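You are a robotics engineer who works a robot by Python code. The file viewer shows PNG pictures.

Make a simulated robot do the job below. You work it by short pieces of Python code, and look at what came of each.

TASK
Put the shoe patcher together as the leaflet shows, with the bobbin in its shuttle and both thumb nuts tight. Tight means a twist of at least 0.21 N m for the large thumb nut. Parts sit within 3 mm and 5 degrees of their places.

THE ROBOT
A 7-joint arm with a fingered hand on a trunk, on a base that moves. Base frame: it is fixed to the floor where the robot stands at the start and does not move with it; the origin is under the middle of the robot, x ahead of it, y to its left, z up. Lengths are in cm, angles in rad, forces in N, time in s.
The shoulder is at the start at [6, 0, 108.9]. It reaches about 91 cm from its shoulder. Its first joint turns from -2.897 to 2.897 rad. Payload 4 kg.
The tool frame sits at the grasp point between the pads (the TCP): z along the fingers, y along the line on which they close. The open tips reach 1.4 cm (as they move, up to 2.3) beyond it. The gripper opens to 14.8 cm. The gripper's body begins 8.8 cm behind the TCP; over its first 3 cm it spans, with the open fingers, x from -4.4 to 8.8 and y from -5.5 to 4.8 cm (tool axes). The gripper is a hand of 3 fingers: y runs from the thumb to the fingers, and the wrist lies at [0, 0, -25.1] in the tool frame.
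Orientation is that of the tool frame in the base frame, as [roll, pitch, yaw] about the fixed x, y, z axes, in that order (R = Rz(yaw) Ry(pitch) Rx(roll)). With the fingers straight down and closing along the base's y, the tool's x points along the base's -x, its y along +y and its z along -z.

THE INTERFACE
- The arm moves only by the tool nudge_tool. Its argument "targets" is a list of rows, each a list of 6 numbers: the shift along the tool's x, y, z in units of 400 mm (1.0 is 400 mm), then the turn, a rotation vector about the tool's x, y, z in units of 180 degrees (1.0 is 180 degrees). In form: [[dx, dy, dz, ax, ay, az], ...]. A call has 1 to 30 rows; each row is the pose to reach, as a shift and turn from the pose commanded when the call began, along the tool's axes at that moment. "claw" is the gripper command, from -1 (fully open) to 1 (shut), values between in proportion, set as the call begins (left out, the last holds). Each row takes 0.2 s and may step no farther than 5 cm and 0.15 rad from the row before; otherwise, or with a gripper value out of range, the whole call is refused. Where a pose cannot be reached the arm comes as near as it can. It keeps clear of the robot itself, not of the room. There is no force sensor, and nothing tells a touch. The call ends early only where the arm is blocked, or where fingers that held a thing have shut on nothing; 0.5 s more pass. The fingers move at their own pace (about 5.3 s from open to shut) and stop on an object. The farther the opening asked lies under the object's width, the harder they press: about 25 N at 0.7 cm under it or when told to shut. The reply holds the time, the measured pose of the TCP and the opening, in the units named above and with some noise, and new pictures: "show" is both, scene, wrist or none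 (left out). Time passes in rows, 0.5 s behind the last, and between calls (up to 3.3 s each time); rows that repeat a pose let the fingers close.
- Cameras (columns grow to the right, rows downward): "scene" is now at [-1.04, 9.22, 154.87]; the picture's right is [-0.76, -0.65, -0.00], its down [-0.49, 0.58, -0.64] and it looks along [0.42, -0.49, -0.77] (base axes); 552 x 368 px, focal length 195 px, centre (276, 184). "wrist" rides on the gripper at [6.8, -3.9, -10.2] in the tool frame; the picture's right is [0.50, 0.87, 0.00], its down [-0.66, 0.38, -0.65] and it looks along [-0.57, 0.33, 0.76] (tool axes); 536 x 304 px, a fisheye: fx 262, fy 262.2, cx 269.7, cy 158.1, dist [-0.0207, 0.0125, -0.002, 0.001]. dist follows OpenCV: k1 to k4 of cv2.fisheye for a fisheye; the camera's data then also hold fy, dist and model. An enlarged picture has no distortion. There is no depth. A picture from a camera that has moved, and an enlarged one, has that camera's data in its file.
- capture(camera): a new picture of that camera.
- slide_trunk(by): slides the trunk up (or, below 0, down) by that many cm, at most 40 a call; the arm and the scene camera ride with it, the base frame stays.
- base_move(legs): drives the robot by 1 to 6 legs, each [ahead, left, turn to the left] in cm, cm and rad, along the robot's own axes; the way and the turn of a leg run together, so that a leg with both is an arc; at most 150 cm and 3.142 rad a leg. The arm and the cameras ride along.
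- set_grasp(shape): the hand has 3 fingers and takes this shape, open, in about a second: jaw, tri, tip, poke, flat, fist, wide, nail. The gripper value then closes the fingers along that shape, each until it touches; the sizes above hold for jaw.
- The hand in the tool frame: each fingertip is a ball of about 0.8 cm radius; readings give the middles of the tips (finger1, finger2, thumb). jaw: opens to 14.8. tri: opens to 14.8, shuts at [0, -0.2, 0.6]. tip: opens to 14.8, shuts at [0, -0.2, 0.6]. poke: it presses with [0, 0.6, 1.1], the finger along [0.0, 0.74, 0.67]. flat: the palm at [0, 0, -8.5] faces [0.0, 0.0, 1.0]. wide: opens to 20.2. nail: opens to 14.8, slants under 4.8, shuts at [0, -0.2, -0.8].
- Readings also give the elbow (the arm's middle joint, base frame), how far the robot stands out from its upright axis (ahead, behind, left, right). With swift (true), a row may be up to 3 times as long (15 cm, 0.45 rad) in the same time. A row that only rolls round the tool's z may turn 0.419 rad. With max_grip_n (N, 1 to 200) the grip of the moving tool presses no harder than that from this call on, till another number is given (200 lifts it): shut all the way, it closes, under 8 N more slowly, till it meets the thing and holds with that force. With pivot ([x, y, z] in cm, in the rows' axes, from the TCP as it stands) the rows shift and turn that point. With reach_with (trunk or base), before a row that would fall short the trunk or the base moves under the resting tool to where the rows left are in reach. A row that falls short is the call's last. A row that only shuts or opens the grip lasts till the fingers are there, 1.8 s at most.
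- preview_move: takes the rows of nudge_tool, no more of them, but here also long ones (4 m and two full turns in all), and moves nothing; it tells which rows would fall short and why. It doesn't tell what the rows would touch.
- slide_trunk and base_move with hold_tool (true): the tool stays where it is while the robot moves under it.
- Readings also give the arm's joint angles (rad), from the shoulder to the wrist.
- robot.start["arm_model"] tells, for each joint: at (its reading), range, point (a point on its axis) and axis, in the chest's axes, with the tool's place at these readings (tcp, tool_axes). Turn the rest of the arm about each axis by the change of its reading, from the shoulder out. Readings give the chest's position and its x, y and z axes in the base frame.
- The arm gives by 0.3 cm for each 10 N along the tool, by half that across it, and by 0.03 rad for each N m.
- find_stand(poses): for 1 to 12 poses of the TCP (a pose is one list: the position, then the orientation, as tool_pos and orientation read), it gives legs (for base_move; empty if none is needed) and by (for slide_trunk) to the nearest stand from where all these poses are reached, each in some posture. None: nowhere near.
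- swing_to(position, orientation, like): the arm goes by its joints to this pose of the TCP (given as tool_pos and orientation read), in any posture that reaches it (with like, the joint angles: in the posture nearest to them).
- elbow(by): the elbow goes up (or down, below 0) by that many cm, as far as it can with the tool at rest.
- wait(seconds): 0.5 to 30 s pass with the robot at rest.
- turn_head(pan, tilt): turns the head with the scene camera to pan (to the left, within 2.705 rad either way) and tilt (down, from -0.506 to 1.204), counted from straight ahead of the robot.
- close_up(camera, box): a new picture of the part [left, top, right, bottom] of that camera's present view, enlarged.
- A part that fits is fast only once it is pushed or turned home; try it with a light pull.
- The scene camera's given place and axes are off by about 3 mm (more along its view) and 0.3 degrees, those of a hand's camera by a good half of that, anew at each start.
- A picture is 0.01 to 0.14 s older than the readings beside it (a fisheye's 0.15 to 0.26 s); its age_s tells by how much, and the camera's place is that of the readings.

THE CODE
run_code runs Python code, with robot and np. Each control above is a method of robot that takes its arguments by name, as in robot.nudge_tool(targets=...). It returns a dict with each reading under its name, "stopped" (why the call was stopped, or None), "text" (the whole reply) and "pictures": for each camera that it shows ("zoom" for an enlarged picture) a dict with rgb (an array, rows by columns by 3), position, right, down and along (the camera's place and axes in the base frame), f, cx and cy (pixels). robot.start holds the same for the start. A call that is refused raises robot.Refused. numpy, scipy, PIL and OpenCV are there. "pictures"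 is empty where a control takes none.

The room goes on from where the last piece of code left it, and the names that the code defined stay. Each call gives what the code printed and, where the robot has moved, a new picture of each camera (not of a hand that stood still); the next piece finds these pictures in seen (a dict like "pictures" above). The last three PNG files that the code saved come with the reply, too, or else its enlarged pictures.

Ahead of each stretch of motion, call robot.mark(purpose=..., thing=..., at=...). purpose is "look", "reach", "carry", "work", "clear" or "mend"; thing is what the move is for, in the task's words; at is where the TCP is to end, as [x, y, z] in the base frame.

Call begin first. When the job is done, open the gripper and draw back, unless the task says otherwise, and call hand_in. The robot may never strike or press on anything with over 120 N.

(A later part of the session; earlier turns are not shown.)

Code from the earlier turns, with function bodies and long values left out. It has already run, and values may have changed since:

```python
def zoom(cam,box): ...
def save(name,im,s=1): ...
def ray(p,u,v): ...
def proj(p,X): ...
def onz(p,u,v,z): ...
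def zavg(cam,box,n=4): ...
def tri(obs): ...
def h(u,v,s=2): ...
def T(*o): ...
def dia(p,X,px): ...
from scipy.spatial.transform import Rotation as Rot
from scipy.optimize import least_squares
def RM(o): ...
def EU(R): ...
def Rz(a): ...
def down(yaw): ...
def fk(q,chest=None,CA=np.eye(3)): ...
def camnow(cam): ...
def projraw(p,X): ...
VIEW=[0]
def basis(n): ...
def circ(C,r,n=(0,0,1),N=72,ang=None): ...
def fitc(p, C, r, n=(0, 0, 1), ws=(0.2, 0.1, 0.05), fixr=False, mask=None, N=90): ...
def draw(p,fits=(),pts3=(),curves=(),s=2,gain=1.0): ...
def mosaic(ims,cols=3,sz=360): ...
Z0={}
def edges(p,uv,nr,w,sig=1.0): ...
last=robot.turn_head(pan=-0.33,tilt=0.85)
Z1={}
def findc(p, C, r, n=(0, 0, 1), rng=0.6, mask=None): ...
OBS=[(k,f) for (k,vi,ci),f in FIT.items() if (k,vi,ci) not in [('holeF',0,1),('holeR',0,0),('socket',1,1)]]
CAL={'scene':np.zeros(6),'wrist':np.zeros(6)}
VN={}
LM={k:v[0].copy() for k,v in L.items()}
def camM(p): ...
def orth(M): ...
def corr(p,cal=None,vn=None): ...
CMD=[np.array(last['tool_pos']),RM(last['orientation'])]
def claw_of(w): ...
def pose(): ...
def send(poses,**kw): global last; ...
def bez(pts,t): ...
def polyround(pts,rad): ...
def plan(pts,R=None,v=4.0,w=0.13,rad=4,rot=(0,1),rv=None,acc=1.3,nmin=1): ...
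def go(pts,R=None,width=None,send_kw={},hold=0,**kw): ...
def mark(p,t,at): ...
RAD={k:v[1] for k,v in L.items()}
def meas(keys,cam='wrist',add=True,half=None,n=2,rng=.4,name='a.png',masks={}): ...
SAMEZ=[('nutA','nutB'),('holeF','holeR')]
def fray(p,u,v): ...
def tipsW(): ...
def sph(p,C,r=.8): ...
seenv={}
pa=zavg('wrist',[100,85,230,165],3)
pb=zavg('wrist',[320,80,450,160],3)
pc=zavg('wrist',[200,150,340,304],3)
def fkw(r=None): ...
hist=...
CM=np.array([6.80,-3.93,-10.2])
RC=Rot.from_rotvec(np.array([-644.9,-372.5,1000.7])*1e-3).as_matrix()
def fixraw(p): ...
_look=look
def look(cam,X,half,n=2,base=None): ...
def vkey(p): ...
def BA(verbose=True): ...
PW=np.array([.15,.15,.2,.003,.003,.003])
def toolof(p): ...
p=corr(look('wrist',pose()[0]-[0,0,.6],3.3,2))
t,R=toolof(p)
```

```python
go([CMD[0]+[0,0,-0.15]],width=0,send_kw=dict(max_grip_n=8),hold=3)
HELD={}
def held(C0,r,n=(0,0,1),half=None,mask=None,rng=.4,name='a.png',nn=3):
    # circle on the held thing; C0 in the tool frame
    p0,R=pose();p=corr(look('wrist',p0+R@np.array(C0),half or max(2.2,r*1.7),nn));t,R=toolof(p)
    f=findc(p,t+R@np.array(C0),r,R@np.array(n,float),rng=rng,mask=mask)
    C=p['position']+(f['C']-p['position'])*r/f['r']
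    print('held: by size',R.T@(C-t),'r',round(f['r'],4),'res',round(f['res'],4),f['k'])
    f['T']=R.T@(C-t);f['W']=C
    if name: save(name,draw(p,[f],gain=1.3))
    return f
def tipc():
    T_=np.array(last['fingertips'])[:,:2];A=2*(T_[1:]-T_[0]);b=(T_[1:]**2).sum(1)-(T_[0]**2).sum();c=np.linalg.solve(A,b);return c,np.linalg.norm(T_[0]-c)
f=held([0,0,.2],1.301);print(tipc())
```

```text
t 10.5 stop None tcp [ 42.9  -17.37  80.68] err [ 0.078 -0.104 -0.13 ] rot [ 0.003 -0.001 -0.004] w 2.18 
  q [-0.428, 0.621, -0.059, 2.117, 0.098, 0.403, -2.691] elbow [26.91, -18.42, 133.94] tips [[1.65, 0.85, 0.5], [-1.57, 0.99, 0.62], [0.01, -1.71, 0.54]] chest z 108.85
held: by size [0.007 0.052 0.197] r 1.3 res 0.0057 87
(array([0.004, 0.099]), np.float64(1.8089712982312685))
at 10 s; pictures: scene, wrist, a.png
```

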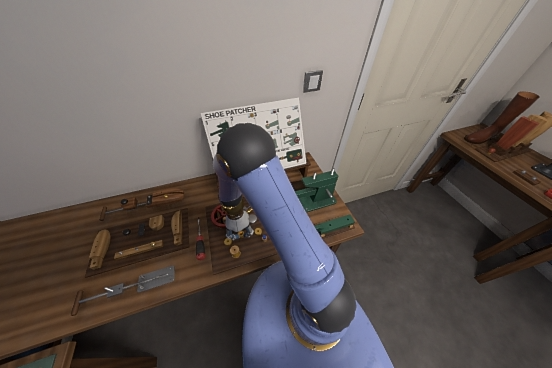

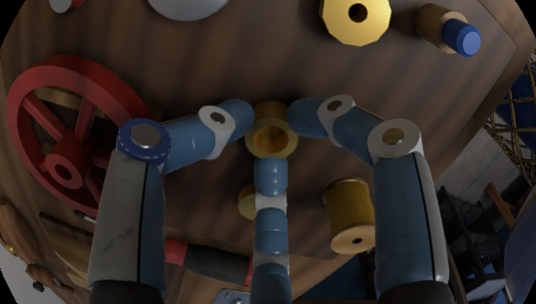

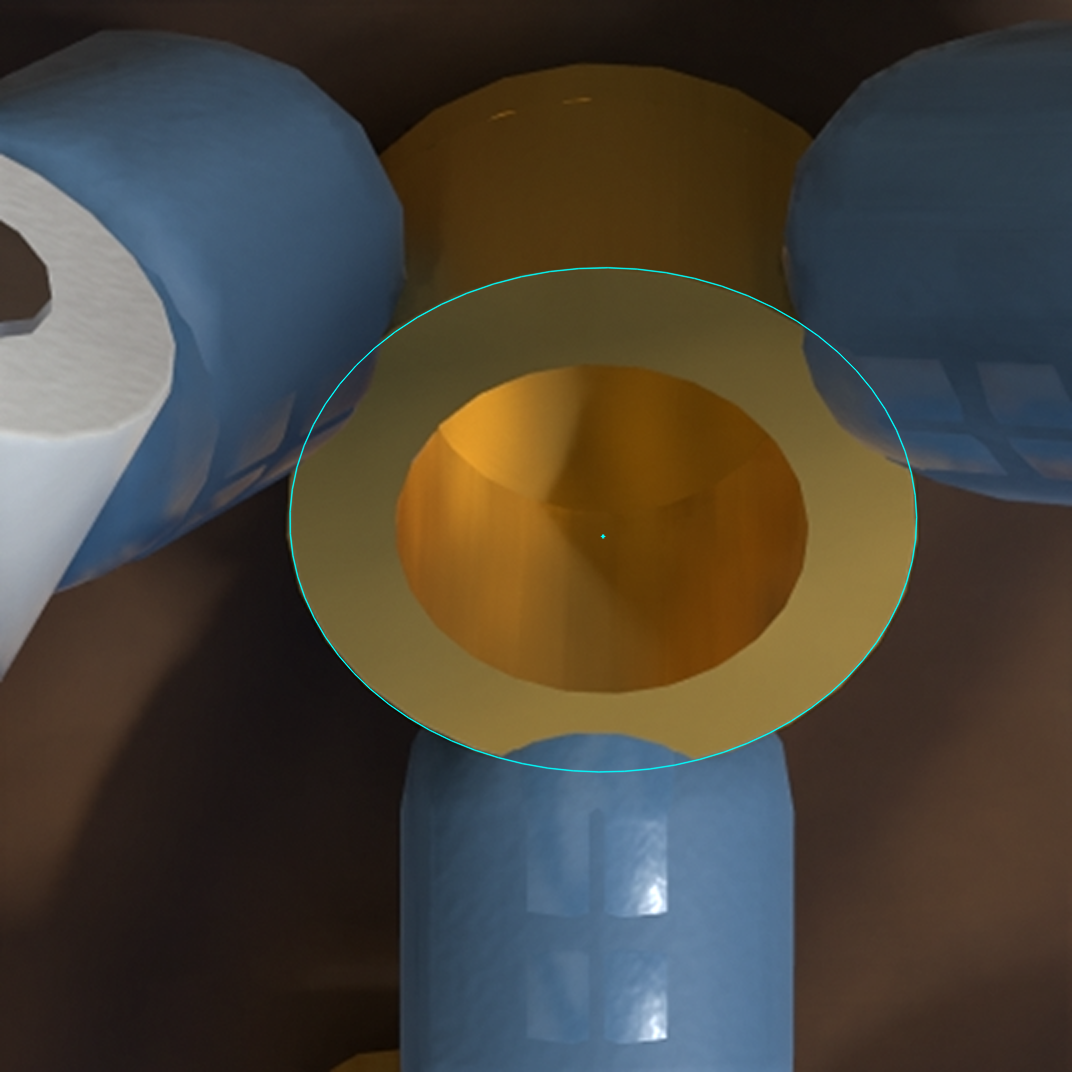

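```python
m=meas(['nutA','spool','hub'],name='b.png');BA(['shuttle','socket'])
t,R=toolof(corr(m['nutA']['p']));print('true tool',t,Rot.from_matrix(R@CMD[1].T).as_rotvec(),'before',toolof(corr(seenv[3]))[0])
pz=corr([f for k,f in OBS if k=='shuttle'][-1]['p']);fi=fitc(pz,LM['shuttle'],.845,ws=(.05,.03));RIN=fi['r'];print('inner',RIN,fi['C']-LM['shuttle'])
f=held([0,0,.2],RIN,name=None)
mark('carry','shuttle',LM['socket']+[0,0,1.5])
go([CMD[0]+[0,0,3]],v=2,acc=1)
f=held([0,0,.2],RIN);print(tipc())
```

```text
nutA wrist d [ 0.039 -0.13  -0.028] r 0.43 res 0.0013 90 
spool wrist d [-0.196  0.152  0.341] r 0.345 res 0.0085 79 BAD
hub wrist d [ 0.051 -0.105 -0.053] r 0.643 res 0.0011 90 
cost 17.3 nobs 52 scene [ 0.029  0.035 -0.211] [-1.568 -1.064  2.052] wrist [0.003 0.087 0.156] [ 2.439 -3.015  1.421] sd [0.03  0.122 0.147]
  worst [('caph', ('scene', 1), 0.003), ('nutB', ('wrist', 0), 0.003), ('bobbin', ('scene', 0), 0.003)] last view [0.01  0.085 0.038] [-0.192 -0.107  0.231]
  shuttle [ 42.777 -17.15   80.618   1.3  ] [0.054 0.102 0.167]
  socket [ 44.803 -37.421  87.929   1.345] [0.068 0.115 0.168]
true tool [ 42.792 -17.334  80.768] [ 0.004 -0.001 -0.005] before [ 42.796 -17.36   81.018]
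inner 0.8507321783585768 [-0. -0. -0.]
held: by size [-0.003  0.05   0.183] r 0.8505 res 0.004 90
t 11.6 stop None tcp [ 42.83 -17.27  83.6 ] err [ 0.008 -0.004 -0.21 ] rot [ 0.002 -0.003 -0.006] w 2.19 
  q [-0.433, 0.543, -0.063, 2.124, 0.08, 0.476, -2.676] elbow [25.19, -18.7, 135.93] tips [[1.65, 0.85, 0.5], [-1.57, 0.99, 0.62], [0.01, -1.71, 0.54]] chest z 108.85
held: by size [-0.021  0.096  0.194] r 0.8484 res 0.0043 90
(array([0.004, 0.099]), np.float64(1.8089712982312685))
at 12 s; pictures: scene, wrist, b.png, a.png
```

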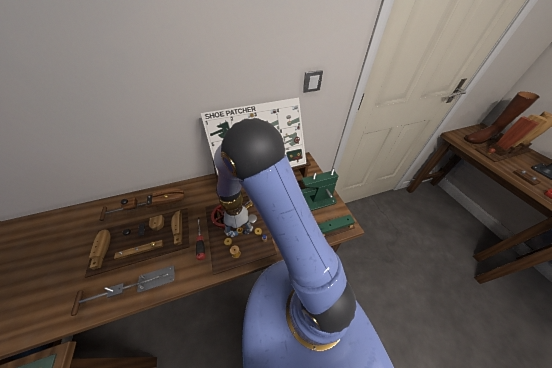

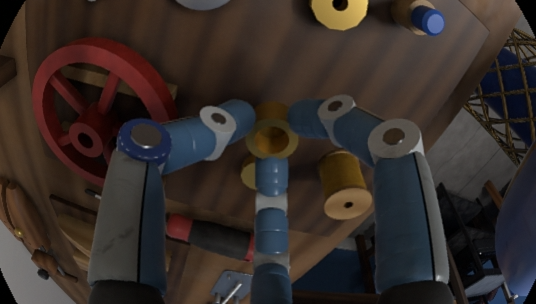

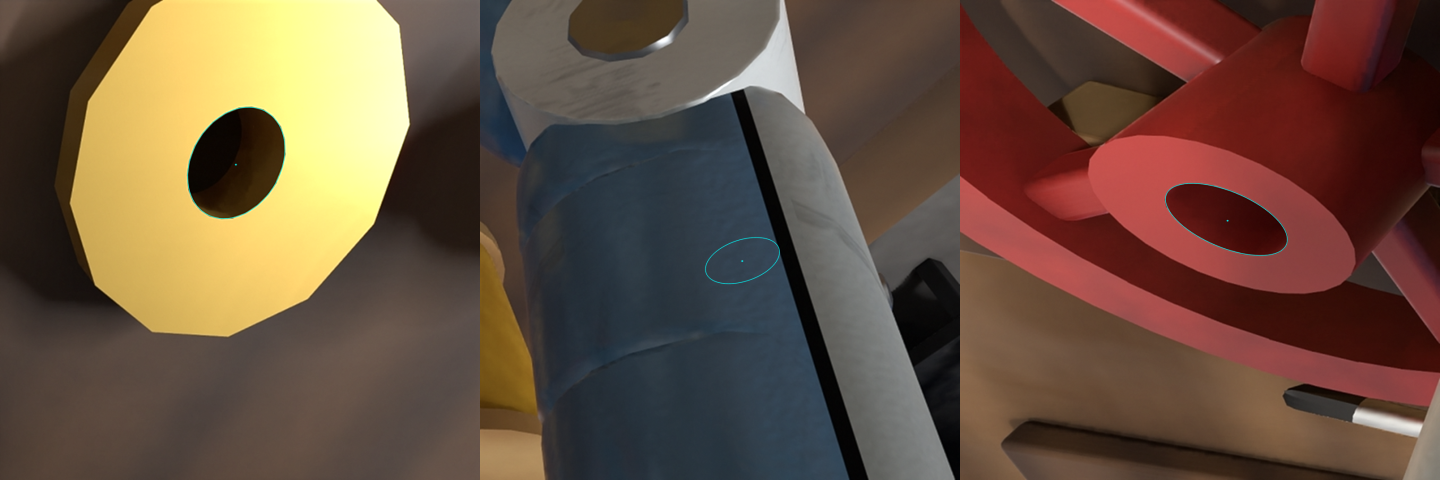

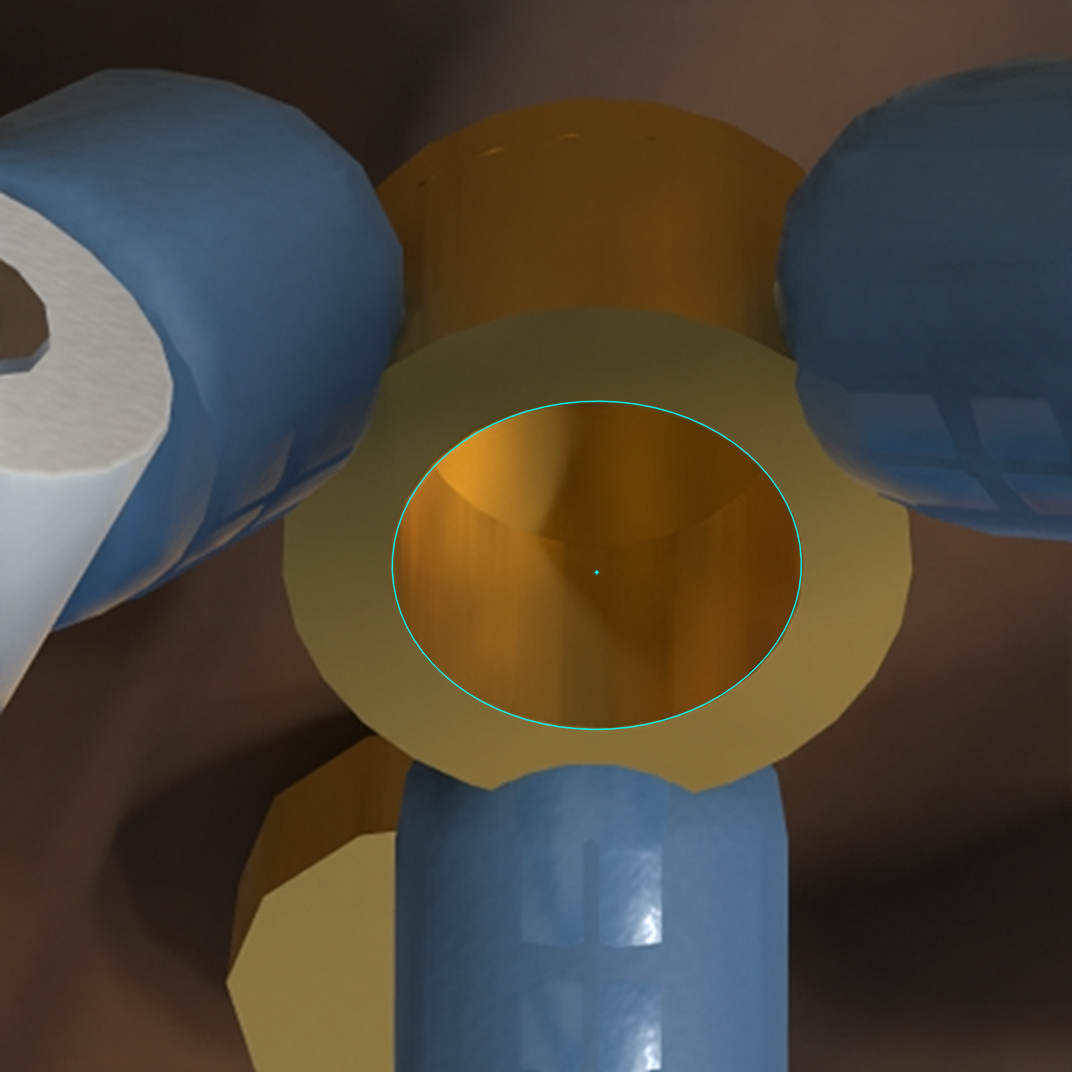

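```python
m=meas(['nutA','hub'],name=None)
Y=np.radians(50)
tg=LM['socket']+[0,0,1.95+2.0]-down(Y)@np.array([-.02,.096,0])
go([[43,-20,tg[2]+1.5],tg+[0,0,1.5],tg],down(Y),v=4,rad=[8,4])
m=meas(['socket'],name='b.png')
f=held([0,.1,.2],RIN)
p=corr(look('scene',LM['socket']+[0,0,1.5],4,3));save('c.png',draw(p,curves=[circ(LM['socket'],1.345)],gain=1.3))
```

```text
nutA wrist d [-0.012  0.049  0.007] r 0.432 res 0.0013 90 
hub wrist d [-0.001  0.031  0.025] r 0.641 res 0.0013 90 
t 14.1 stop None tcp [ 44.87 -37.59  91.84] err [ 0.006 -0.092 -0.039] rot [-0.003 -0.002  0.003] w 2.14 
  q [0.01, 0.457, -0.119, 1.909, 0.073, 0.775, -2.88] elbow [21.94, -26.9, 137.47] tips [[1.5, 0.87, 0.45], [-1.59, 0.9, 0.56], [0.01, -1.71, 0.54]] chest z 108.82
socket wrist d [-0.027  0.007  0.001] r 1.347 res 0.0047 77 
held: by size [-0.012  0.056  0.146] r 0.854 res 0.0027 90
at 14 s; pictures: scene, wrist, b.png, a.png, c.png
```

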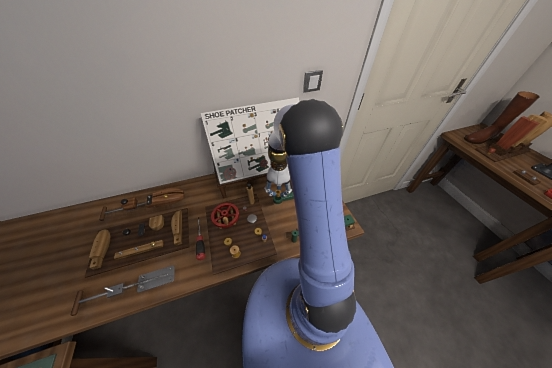

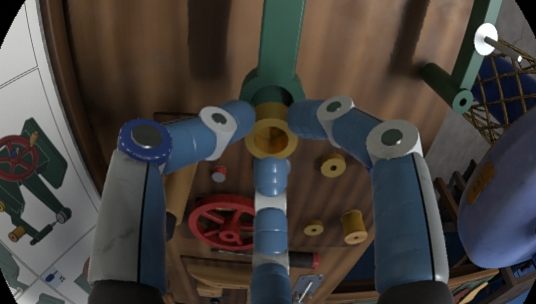

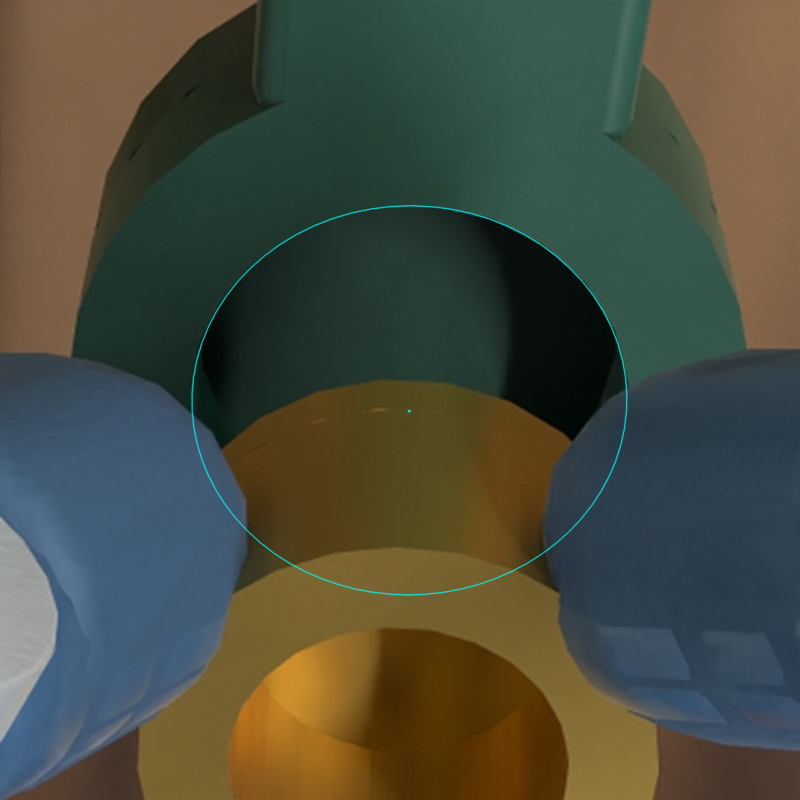

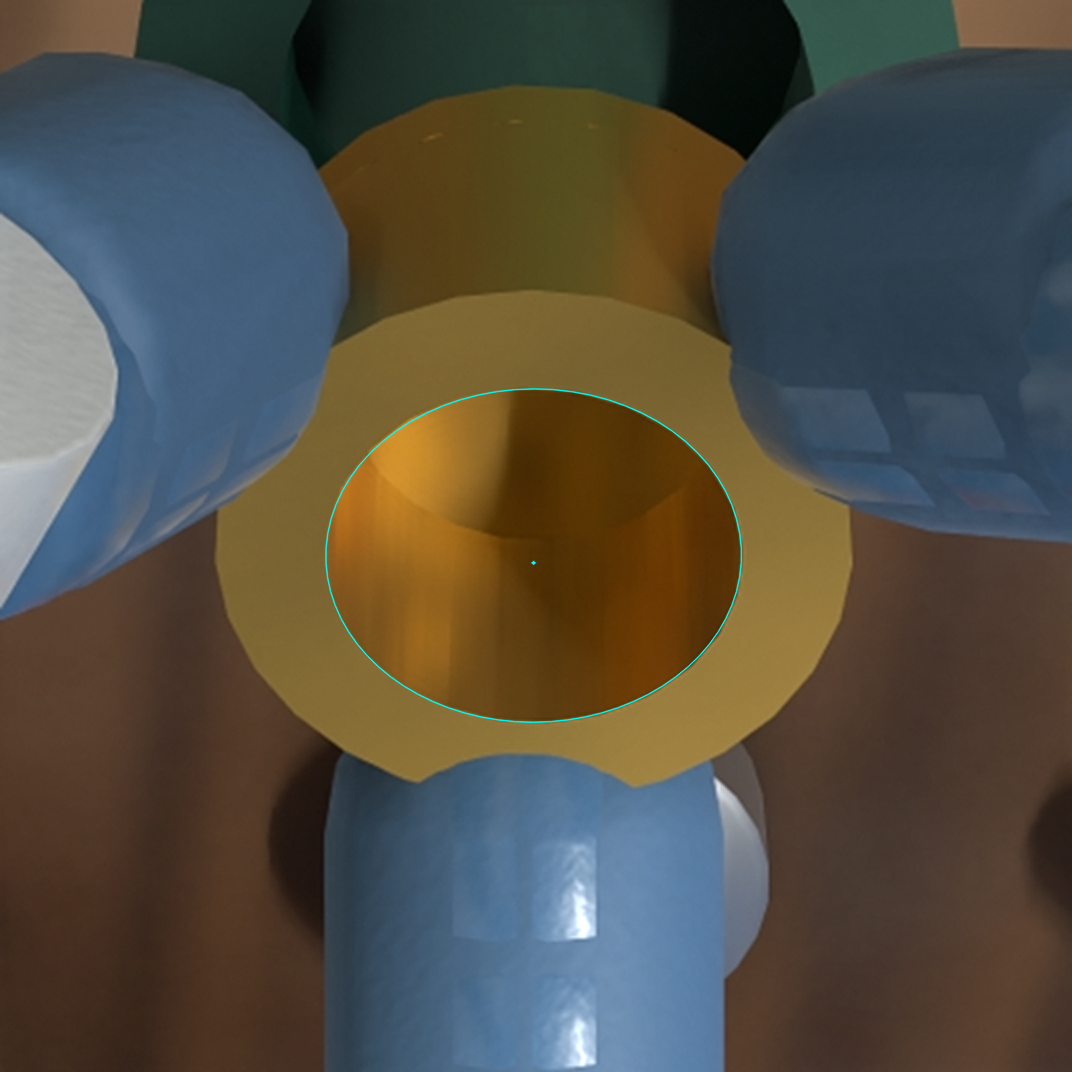

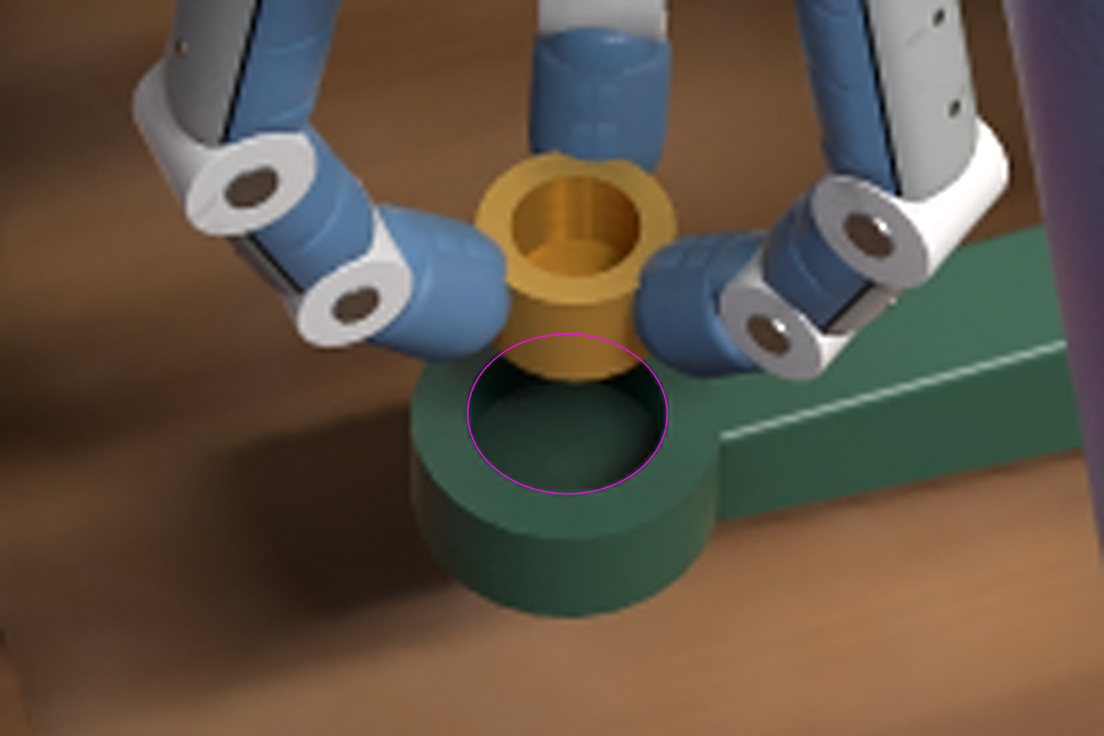

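```python
OBS.pop()
def toward(p,C,c=0.0):
    d=np.array(p)-C;d[2]=0;d/=np.linalg.norm(d)
    return lambda X:(X@d)/np.linalg.norm(X,axis=1)>c
def wpos(): p0,R=pose();return p0+R@CM
SPOS=np.array([3.2,-8.4,155.2])
m=meas(['socket','barrel','nutA','nutB','bobbin','spool'],name='b.png',masks={'socket':toward(wpos(),LM['socket'],.15)})
BA(['socket'])
def pair(X,half=2.6,hs=3.5,n=3):
    return corr(look('wrist',X,half,n)),corr(look('scene',X,hs,n))
def anchor(p,C,r,n=(0,0,1),mask=None,rng=.25,fixr=True):
    # shift the camera so that the known circle C falls where it is seen
    f=findc(p,C,r,n,rng=rng,mask=mask)
    if fixr: f=fitc(p,f['C'],r,n,ws=(.05,.03),fixr=True,mask=mask)
    q=dict(p);q['position']=p['position']-(f['C']-C)
    print('anchor',p['cam'],f['C']-C,'res',round(f['res'],4),f['k'])
    return q
def stereo(pw,ps,C,r,n=(0,0,1),mw=None,ms=None,rng=.3,fixr=False):
    fs=[findc(p,C,r,n,rng=rng,mask=mk) for p,mk in((pw,mw),(ps,ms))]
    if fixr: fs=[fitc(f['p'],f['C'],r,n,ws=(.05,.03),fixr=True,mask=mk) for f,mk in zip(fs,(mw,ms))]
    X,res=tri([(f['p'],*f['uv']) for f in fs])
    Xs=pw['position']+(fs[0]['C']-pw['position'])*r/fs[0]['r']
    print('stereo',X,'gap',round(2*res[0],3),'by size',Xs,'res',[round(float(f['res']),4) for f in fs],'r',[round(float(f['ar']*np.linalg.norm(X-f['p']['position'])),3) for f in fs])
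    return X
def show2(pw,ps,curves=(),pts3=(),name='a.png',gain=1.3):
    save(name,mosaic([draw(p,curves=curves,pts3=pts3,gain=gain) for p in(pw,ps)],2,736))
S=LM['socket']
pw,ps=pair(S+[0,0,2.2],2.8)
pw=anchor(pw,S,RAD['socket'],mask=toward(wpos(),S,.15));ps=anchor(ps,S,RAD['socket']-.008,mask=toward(SPOS,S,-.4))
X=stereo(pw,ps,f['W'],RIN);print('offset',X-S)
show2(pw,ps,[circ(S,1.345),circ(X,RIN),circ(X-[0,0,1.6],1.3)])
```

```text
socket wrist d [-0.025  0.012  0.004] r 1.351 res 0.0027 41 
barrel wrist d [-0.042 -0.02   0.025] r 0.432 res 0.0009 90 
nutA wrist d [-0.04   0.001  0.008] r 0.431 res 0.0014 90 
nutB wrist d [-0.04   0.002  0.005] r 0.43 res 0.0014 90 
bobbin wrist d [-0.013  0.019  0.011] r 0.803 res 0.0014 90 
spool wrist d [0.133 0.192 0.227] r 0.353 res 0.0076 70 BAD
cost 21.6 nobs 59 scene [ 0.054  0.044 -0.243] [-1.266 -1.16   2.412] wrist [0.005 0.07  0.134] [ 1.907 -3.12   1.429] sd [0.029 0.12  0.144]
  worst [('bobbin', ('scene', 0), 0.003), ('caph', ('scene', 1), 0.003), ('nutB', ('wrist', 0), 0.003)] last view [-0.023 -0.017  0.043] [-0.532 -0.04   0.951]
  socket [ 44.795 -37.437  87.953   1.346] [0.055 0.109 0.164]
anchor wrist [ 0.004 -0.003 -0.002] res 0.0026 40
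anchor scene [ 0.001  0.007 -0.002] res 0.0047 57
stereo [ 44.846 -37.589  91.818] gap 0.002 by size [ 44.849 -37.565  91.784] res [0.0028, 0.0025] r [0.848, 0.845]
offset [ 0.051 -0.152  3.865]
at 14 s; pictures: b.png, a.png
```

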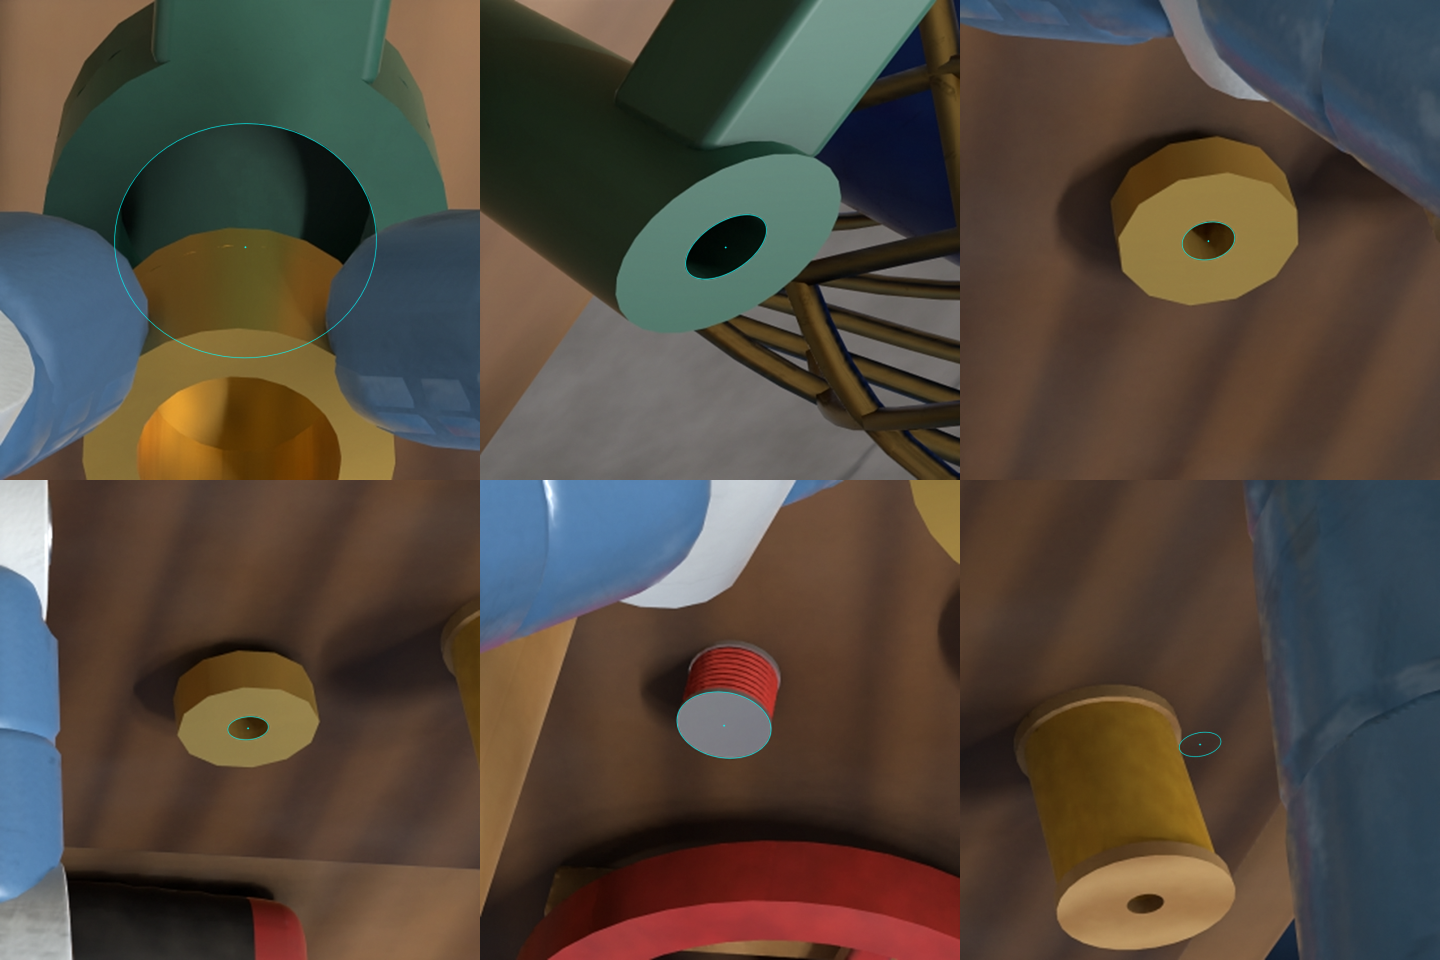

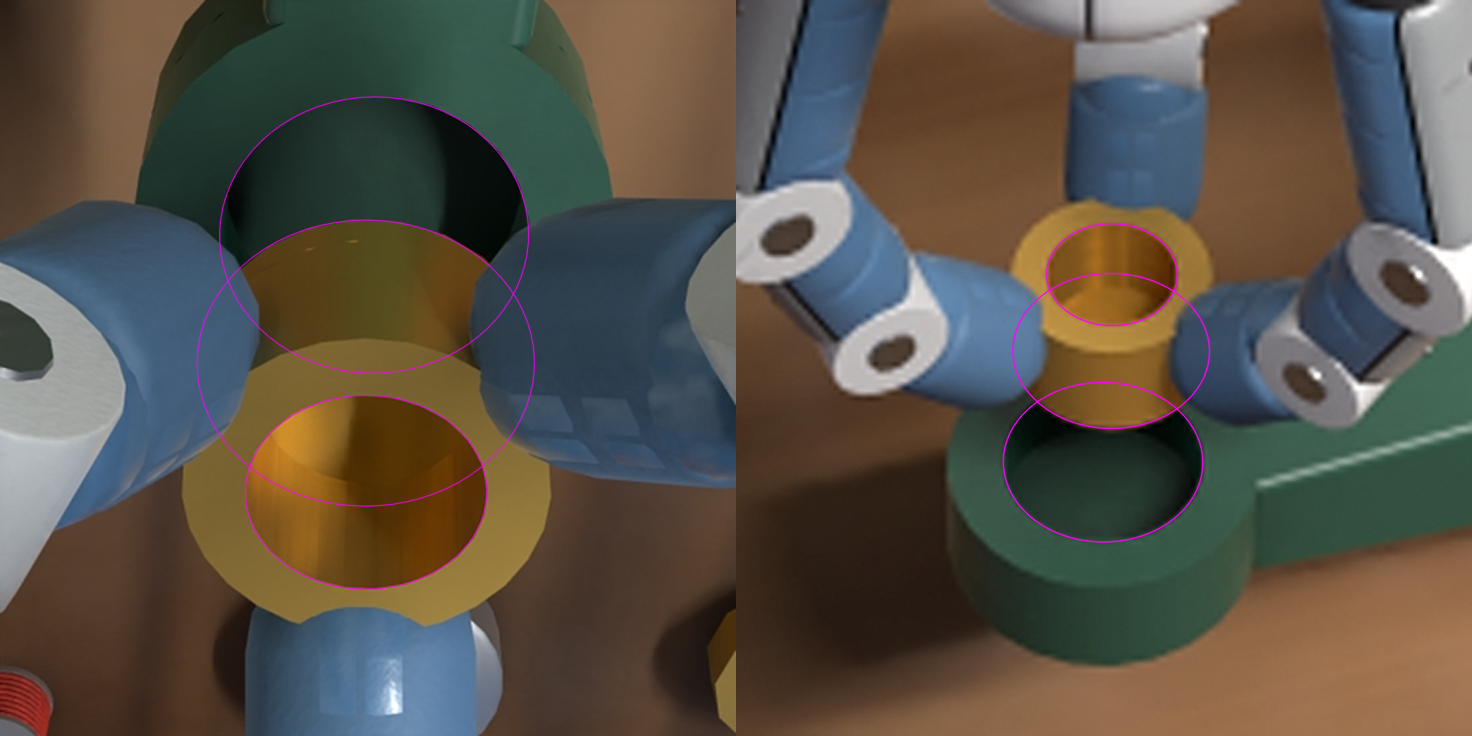

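```python
p=corr(look('scene',[42,-19,81],13,2));save('a.png',draw(p,pts3=[LM[k] for k in LM],gain=1.3));ptray=p
```

```text
at 14 s; pictures: a.png
```

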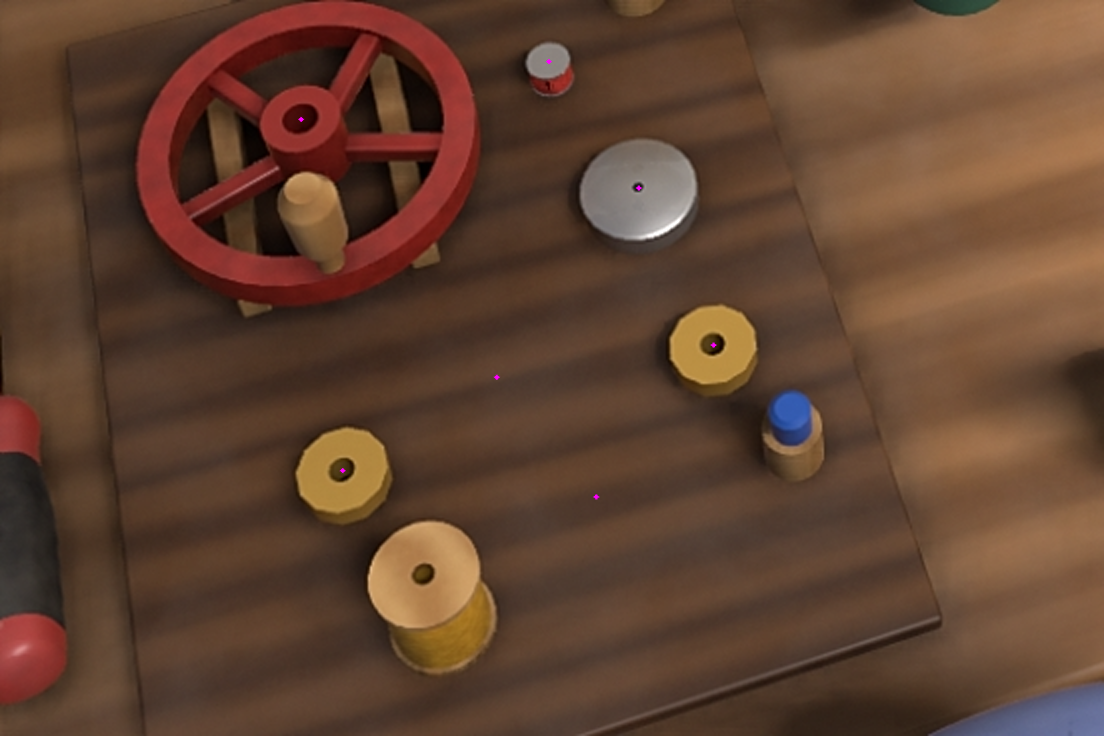

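```python
LM['spool2']=onz(ptray,*h(424,574),LM['spool'][2]);RAD['spool2']=RAD['spool'];SAMEZ.append(('spool','spool2'));print(LM['spool2'])
meas(['spool2'],name=None);meas(['spool2'],'scene',name=None)
d=S+[0,0,2.0]-X
go([CMD[0]+d],v=1.2,acc=.6)
pw,ps=pair(S+[0,0,1.2],2.6)
pw=anchor(pw,S,RAD['socket'],mask=toward(wpos(),S,.7),rng=.15);ps=anchor(ps,S,RAD['socket']-.008,mask=toward(SPOS,S,.6),rng=.08)
X=stereo(pw,ps,X+d,RIN);print('offset',X-S)
show2(pw,ps,[circ(S,1.345),circ(X,RIN),circ(X-[0,0,1.6],1.3),circ(S,2.1)])
```

```text
[ 36.868 -11.969  82.94 ]
spool2 wrist d [-0.007  0.001  0.005] r 0.35 res 0.0012 90 
spool2 scene d [ 0.001  0.013 -0.   ] r 0.35 res 0.0019 90 
t 15.2 stop None tcp [ 44.98 -37.51  89.96] err [ 0.167 -0.164 -0.054] rot [-0.003 -0.002  0.003] w 2.14 
  q [0.063, 0.49, -0.051, 1.927, 0.035, 0.723, -2.843] elbow [22.56, -28.18, 136.75] tips [[1.5, 0.87, 0.45], [-1.59, 0.9, 0.56], [0.01, -1.71, 0.54]] chest z 108.82
anchor wrist [0.113 0.095 0.072] res 0.0027 23
anchor scene [-0.009  0.    -0.006] res 0.0042 26
stereo [ 44.857 -37.507  89.714] gap 0.146 by size [ 44.787 -37.582  89.751] res [0.0034, 0.0035] r [0.856, 0.847]
offset [ 0.062 -0.07   1.76 ]
at 15 s; pictures: scene, wrist, a.png
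```

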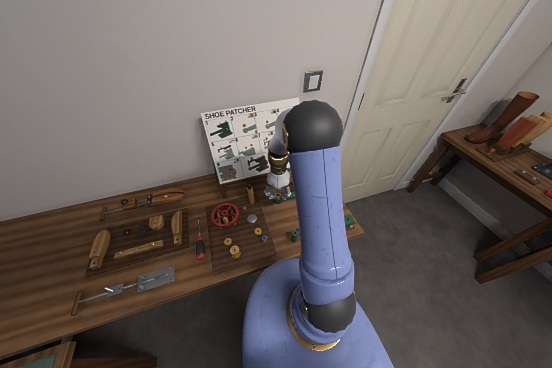

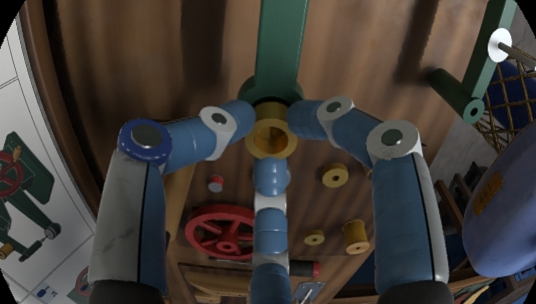

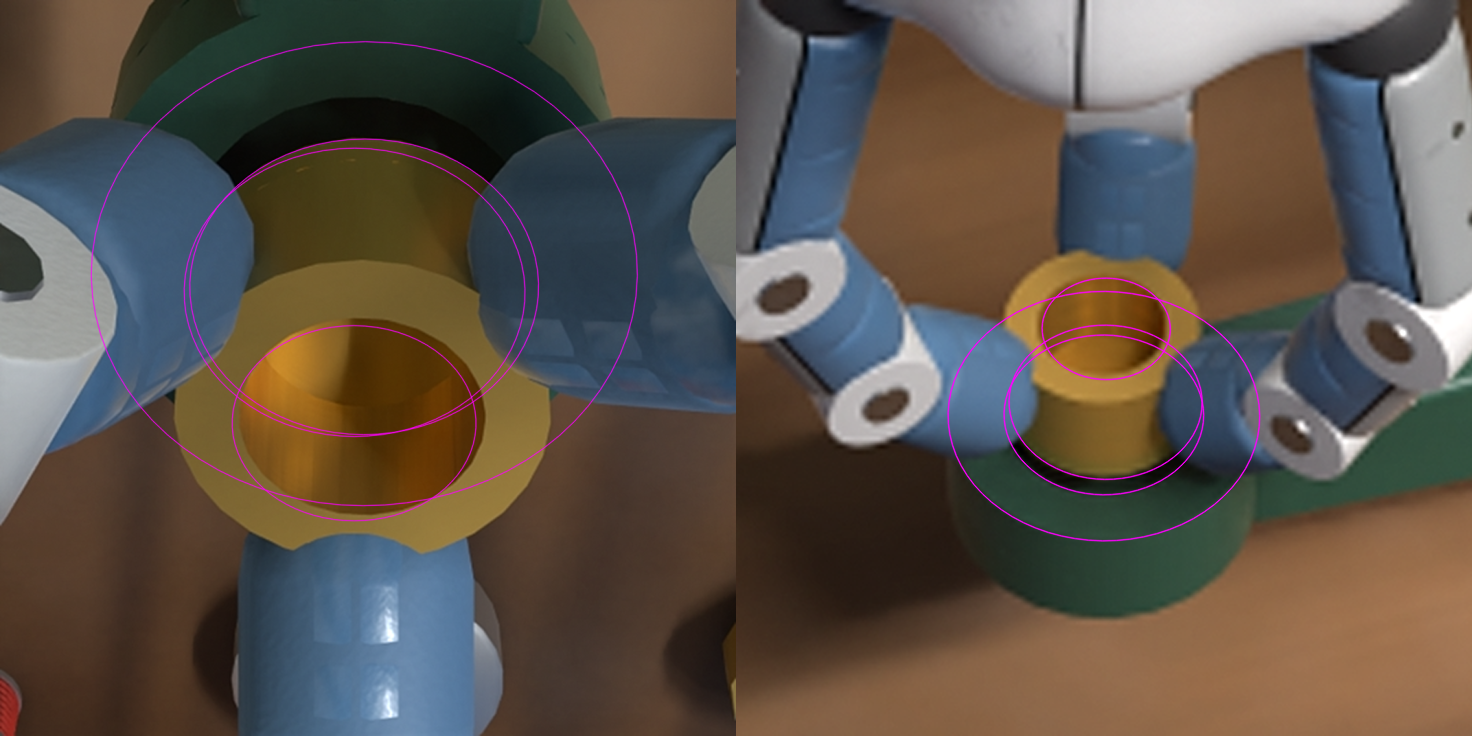

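```python
def resect(fits):
    fits=[(k,f) for k,f in fits.items() if f['res']<0.006 and abs(f['r']/RAD[k]-1)<.05]
    p0=fits[0][1]['p']
    def ff(vn):
        out=[vn/np.array([.1,.1,.1,.0012,.0012,.0012])]
        for k,f in fits:
            p=corr(f['p'],vn=vn);d=LM[k]-p['position'];n=np.linalg.norm(d)
            out.append((d-ray(p,*f['uv'])*n)/.005)
        return np.concatenate(out)
    s=least_squares(ff,np.zeros(6),x_scale=[.1,.1,.1,.001,.001,.001],loss='soft_l1',f_scale=2);VN[vkey(p0)]=s.x
    print('resect',s.x[:3],s.x[3:]*1e3,{k:round(float(np.linalg.norm(r)*.005),3) for (k,f),r in zip(fits,s.fun[6:].reshape(-1,3))})
resect(meas(['barrel','nutA','nutB','bobbin','spool2'],add=False,name=None))
pw,ps=pair(S+[0,0,1.2],2.6)
pw=anchor(pw,S,RAD['socket'],mask=toward(wpos(),S,.7),rng=.05);ps=anchor(ps,S,RAD['socket']-.008,mask=toward(SPOS,S,.6),rng=.05)
X=stereo(pw,ps,X,RIN);print('offset',X-S)
show2(pw,ps,[circ(S,1.345),circ(X,RIN),circ(X-[0,0,1.6],1.3),circ(S,2.1)])
print(fkw()[0]-CMD[0], camnow('wrist')['position']-pose()[1]@CM-CMD[0])
```

```text
barrel wrist d [ 0.102 -0.096 -0.172] r 0.432 res 0.0007 90 
nutA wrist d [ 0.11  -0.125 -0.152] r 0.429 res 0.0011 90 
nutB wrist d [ 0.108 -0.1   -0.173] r 0.429 res 0.0014 90 
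bobbin wrist d [ 0.079 -0.161 -0.124] r 0.8 res 0.0018 90 
spool2 wrist d [ 0.099 -0.073 -0.178] r 0.35 res 0.0015 90 
resect [ 0.134  0.18  -0.078] [ 0.072 -0.47  -0.493] {'barrel': 0.003, 'nutA': 0.002, 'nutB': 0.002, 'bobbin': 0.001, 'spool2': 0.005}
anchor wrist [-0.004 -0.006 -0.004] res 0.0015 23
anchor scene [-0.008  0.    -0.005] res 0.0036 26
stereo [ 44.781 -37.371  89.982] gap 0.031 by size [ 44.793 -37.375  90.002] res [0.0033, 0.0036] r [0.852, 0.844]
offset [-0.013  0.067  2.029]
[ 0.189 -0.023 -0.044] [ 0.076 -0.186 -0.074]
at 15 s; pictures: a.png
```

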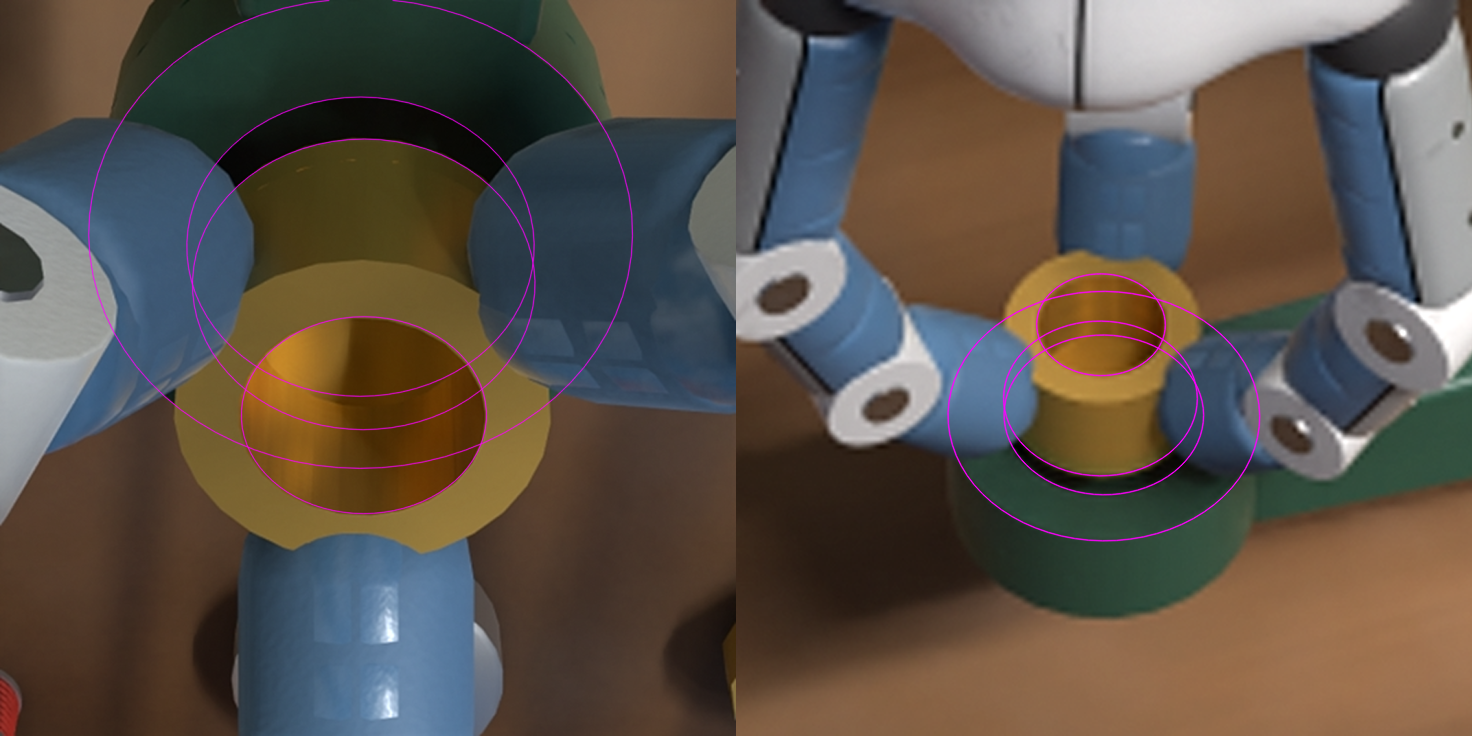

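```python
c0=CMD[0].copy()
send([(c0+[.01,-.055,-.12],CMD[1]),(c0+[.01,-.055,-.35],CMD[1]),(c0+[.01,-.055,-.55],CMD[1]),(c0+[.01,-.055,-.7],CMD[1])])
resect(meas(['barrel','nutA','nutB','bobbin','spool2'],add=False,name=None))
pw,ps=pair(S+[0,0,1.0],2.6)
X=stereo(pw,ps,X+[0,-.05,-.7],RIN);print('offset',X-S)
show2(pw,ps,[circ(S,1.345),circ(X,RIN)])
```

```text
t 16.2 stop None tcp [ 44.8  -37.45  89.29] err [-0.023 -0.049 -0.024] rot [-0.002 -0.001  0.003] w 2.12 
  q [0.066, 0.503, -0.049, 1.932, 0.035, 0.705, -2.845] elbow [22.88, -28.33, 136.41] tips [[1.5, 0.87, 0.45], [-1.73, 0.89, 0.59], [0.01, -1.71, 0.54]] chest z 108.82
barrel wrist d [ 0.038 -0.055 -0.081] r 0.429 res 0.0008 90 
nutA wrist d [-0.029 -0.077 -0.078] r 0.429 res 0.0012 90 
nutB wrist d [-0.048 -0.062 -0.107] r 0.429 res 0.0013 90 
bobbin wrist d [-0.079 -0.061 -0.104] r 0.799 res 0.0017 90 
spool2 wrist d [-0.04  -0.059 -0.102] r 0.35 res 0.0009 90 
resect [-0.002  0.125 -0.125] [ 0.684 -1.562 -0.563] {'barrel': 0.002, 'nutA': 0.001, 'nutB': 0.003, 'bobbin': 0.002, 'spool2': 0.006}
stereo [ 44.756 -37.389  89.308] gap 0.113 by size [ 44.797 -37.405  89.379] res [0.0044, 0.0028] r [0.855, 0.842]
offset [-0.039  0.049  1.355]
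at 16 s; pictures: scene, wrist, a.png
```

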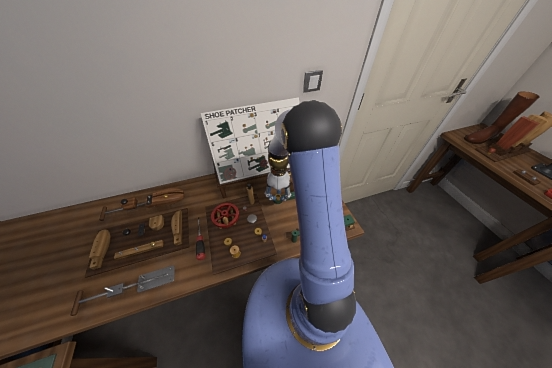

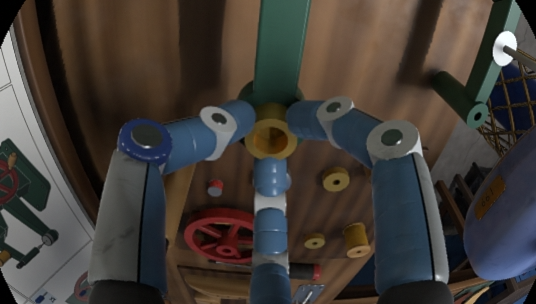

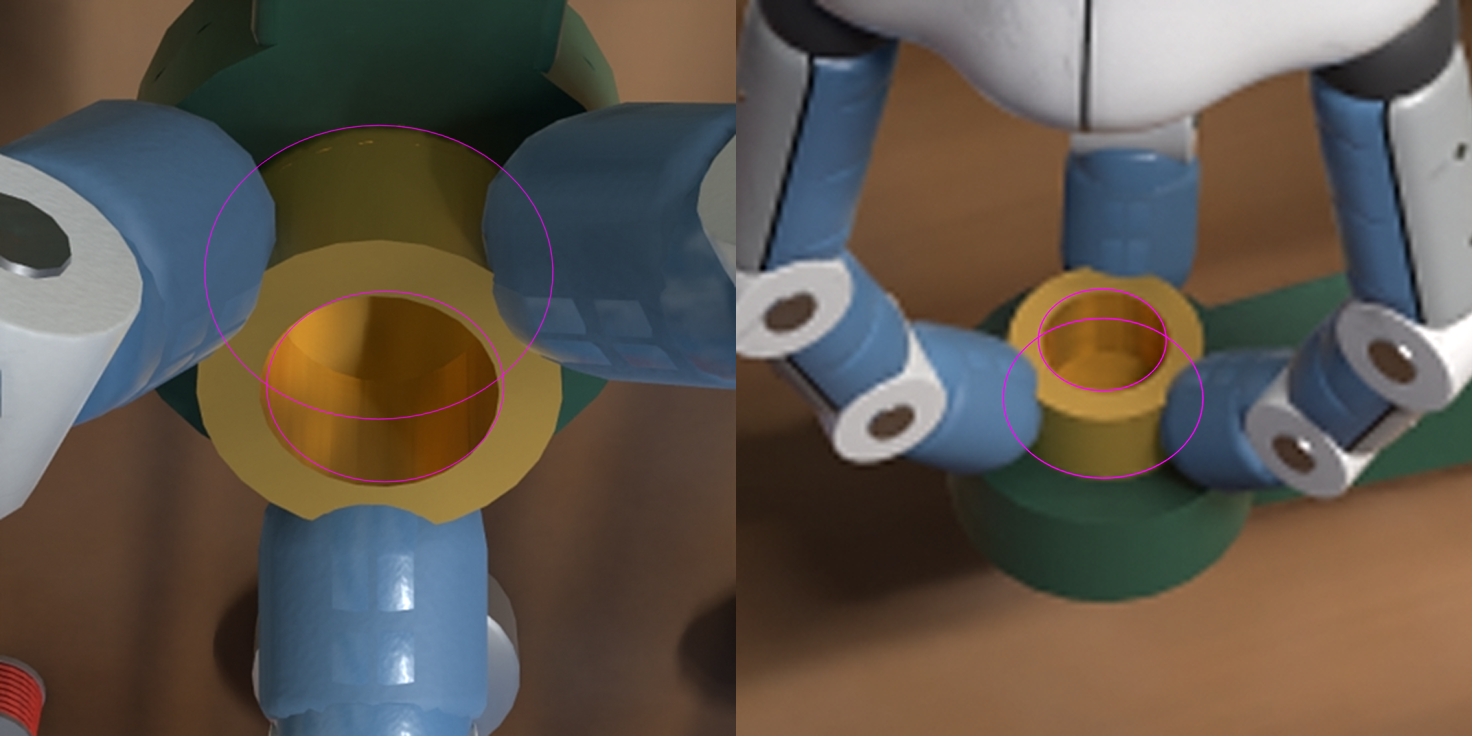

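```python
SREF={k:np.array(Z1['socket'][0][k]) for k in('position','right','down','along')}
def look(cam,X,half,n=2,base=None):
    p=_look(cam,X,half,n,base)
    if p is None: return None
    if cam=='scene' and np.linalg.norm(p['position']-SREF['position'])<.45 and np.linalg.norm(p['along']-SREF['along'])<.01: p.update({k:v.copy() for k,v in SREF.items()})
    return fixraw(p)
for k,f in OBS:
    p=f['p'].get('raw',f['p'])
    if p['cam']=='scene' and p['view']>1: p.update({k:v.copy() for k,v in SREF.items()})
send([(CMD[0]+[0,0,-.13],CMD[1])])
mark('clear','shuttle',CMD[0]+[0,0,4])
c0=CMD[0].copy()
send([(c0,CMD[1])]*3+[(c0+[0,0,z],CMD[1]) for z in (.4,1.5,3,4)],claw=claw_of(3.4))
resect(meas(['barrel','nutA','nutB','bobbin','spool2'],add=False,name=None))
pw,ps=pair(S+[0,0,.7],2.6)
X=stereo(pw,ps,S+[0,0,.7],RIN,rng=.4);print('offset',X-S)
show2(pw,ps,[circ(S,1.345),circ(X,RIN)])
p=corr(Z1['socket'][0]);p2=corr(Z0['socket'][1]);show2(p,p2,[circ(S-[0,0,d],1.345) for d in (1.0,1.2)],name='b.png',gain=2.5)
```

```text
t 16.6 stop None tcp [ 44.81 -37.46  89.28] err [-0.013 -0.059  0.096] rot [-0.003 -0.002  0.003] w 2.12 
  q [0.066, 0.504, -0.049, 1.932, 0.035, 0.702, -2.845] elbow [22.85, -28.49, 136.62] tips [[1.5, 0.87, 0.45], [-1.69, 0.96, 0.48], [0.01, -1.71, 0.54]] chest z 108.83
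t 19.3 stop None tcp [ 44.86 -37.56  93.16] err [ 0.037 -0.159 -0.024] rot [-0.002 -0.003  0.003] w 3.39 
  q [0.072, 0.428, -0.044, 1.908, 0.024, 0.803, -2.838] elbow [20.78, -27.79, 138.05] tips [[2.23, 1.26, 0.63], [-2.2, 1.26, 0.6], [0.04, -2.54, 0.63]] chest z 108.82
barrel wrist d [-0.006  0.031  0.023] r 0.434 res 0.0007 90 
nutA wrist d [0.052 0.06  0.047] r 0.432 res 0.0015 90 
nutB wrist d [0.057 0.066 0.096] r 0.43 res 0.0011 90 
bobbin wrist d [0.085 0.039 0.072] r 0.805 res 0.0019 90 
spool2 wrist d [0.035 0.069 0.102] r 0.351 res 0.0013 90 
resect [ 0.089 -0.034  0.091] [ 1.603 -0.818 -0.052] {'barrel': 0.002, 'nutA': 0.003, 'nutB': 0.003, 'bobbin': 0.001, 'spool2': 0.007}
stereo [ 44.773 -37.463  88.644] gap 0.005 by size [ 44.776 -37.455  88.631] res [0.0014, 0.002] r [0.85, 0.849]
offset [-0.022 -0.026  0.691]
at 19 s; pictures: scene, wrist, a.png, b.png
```

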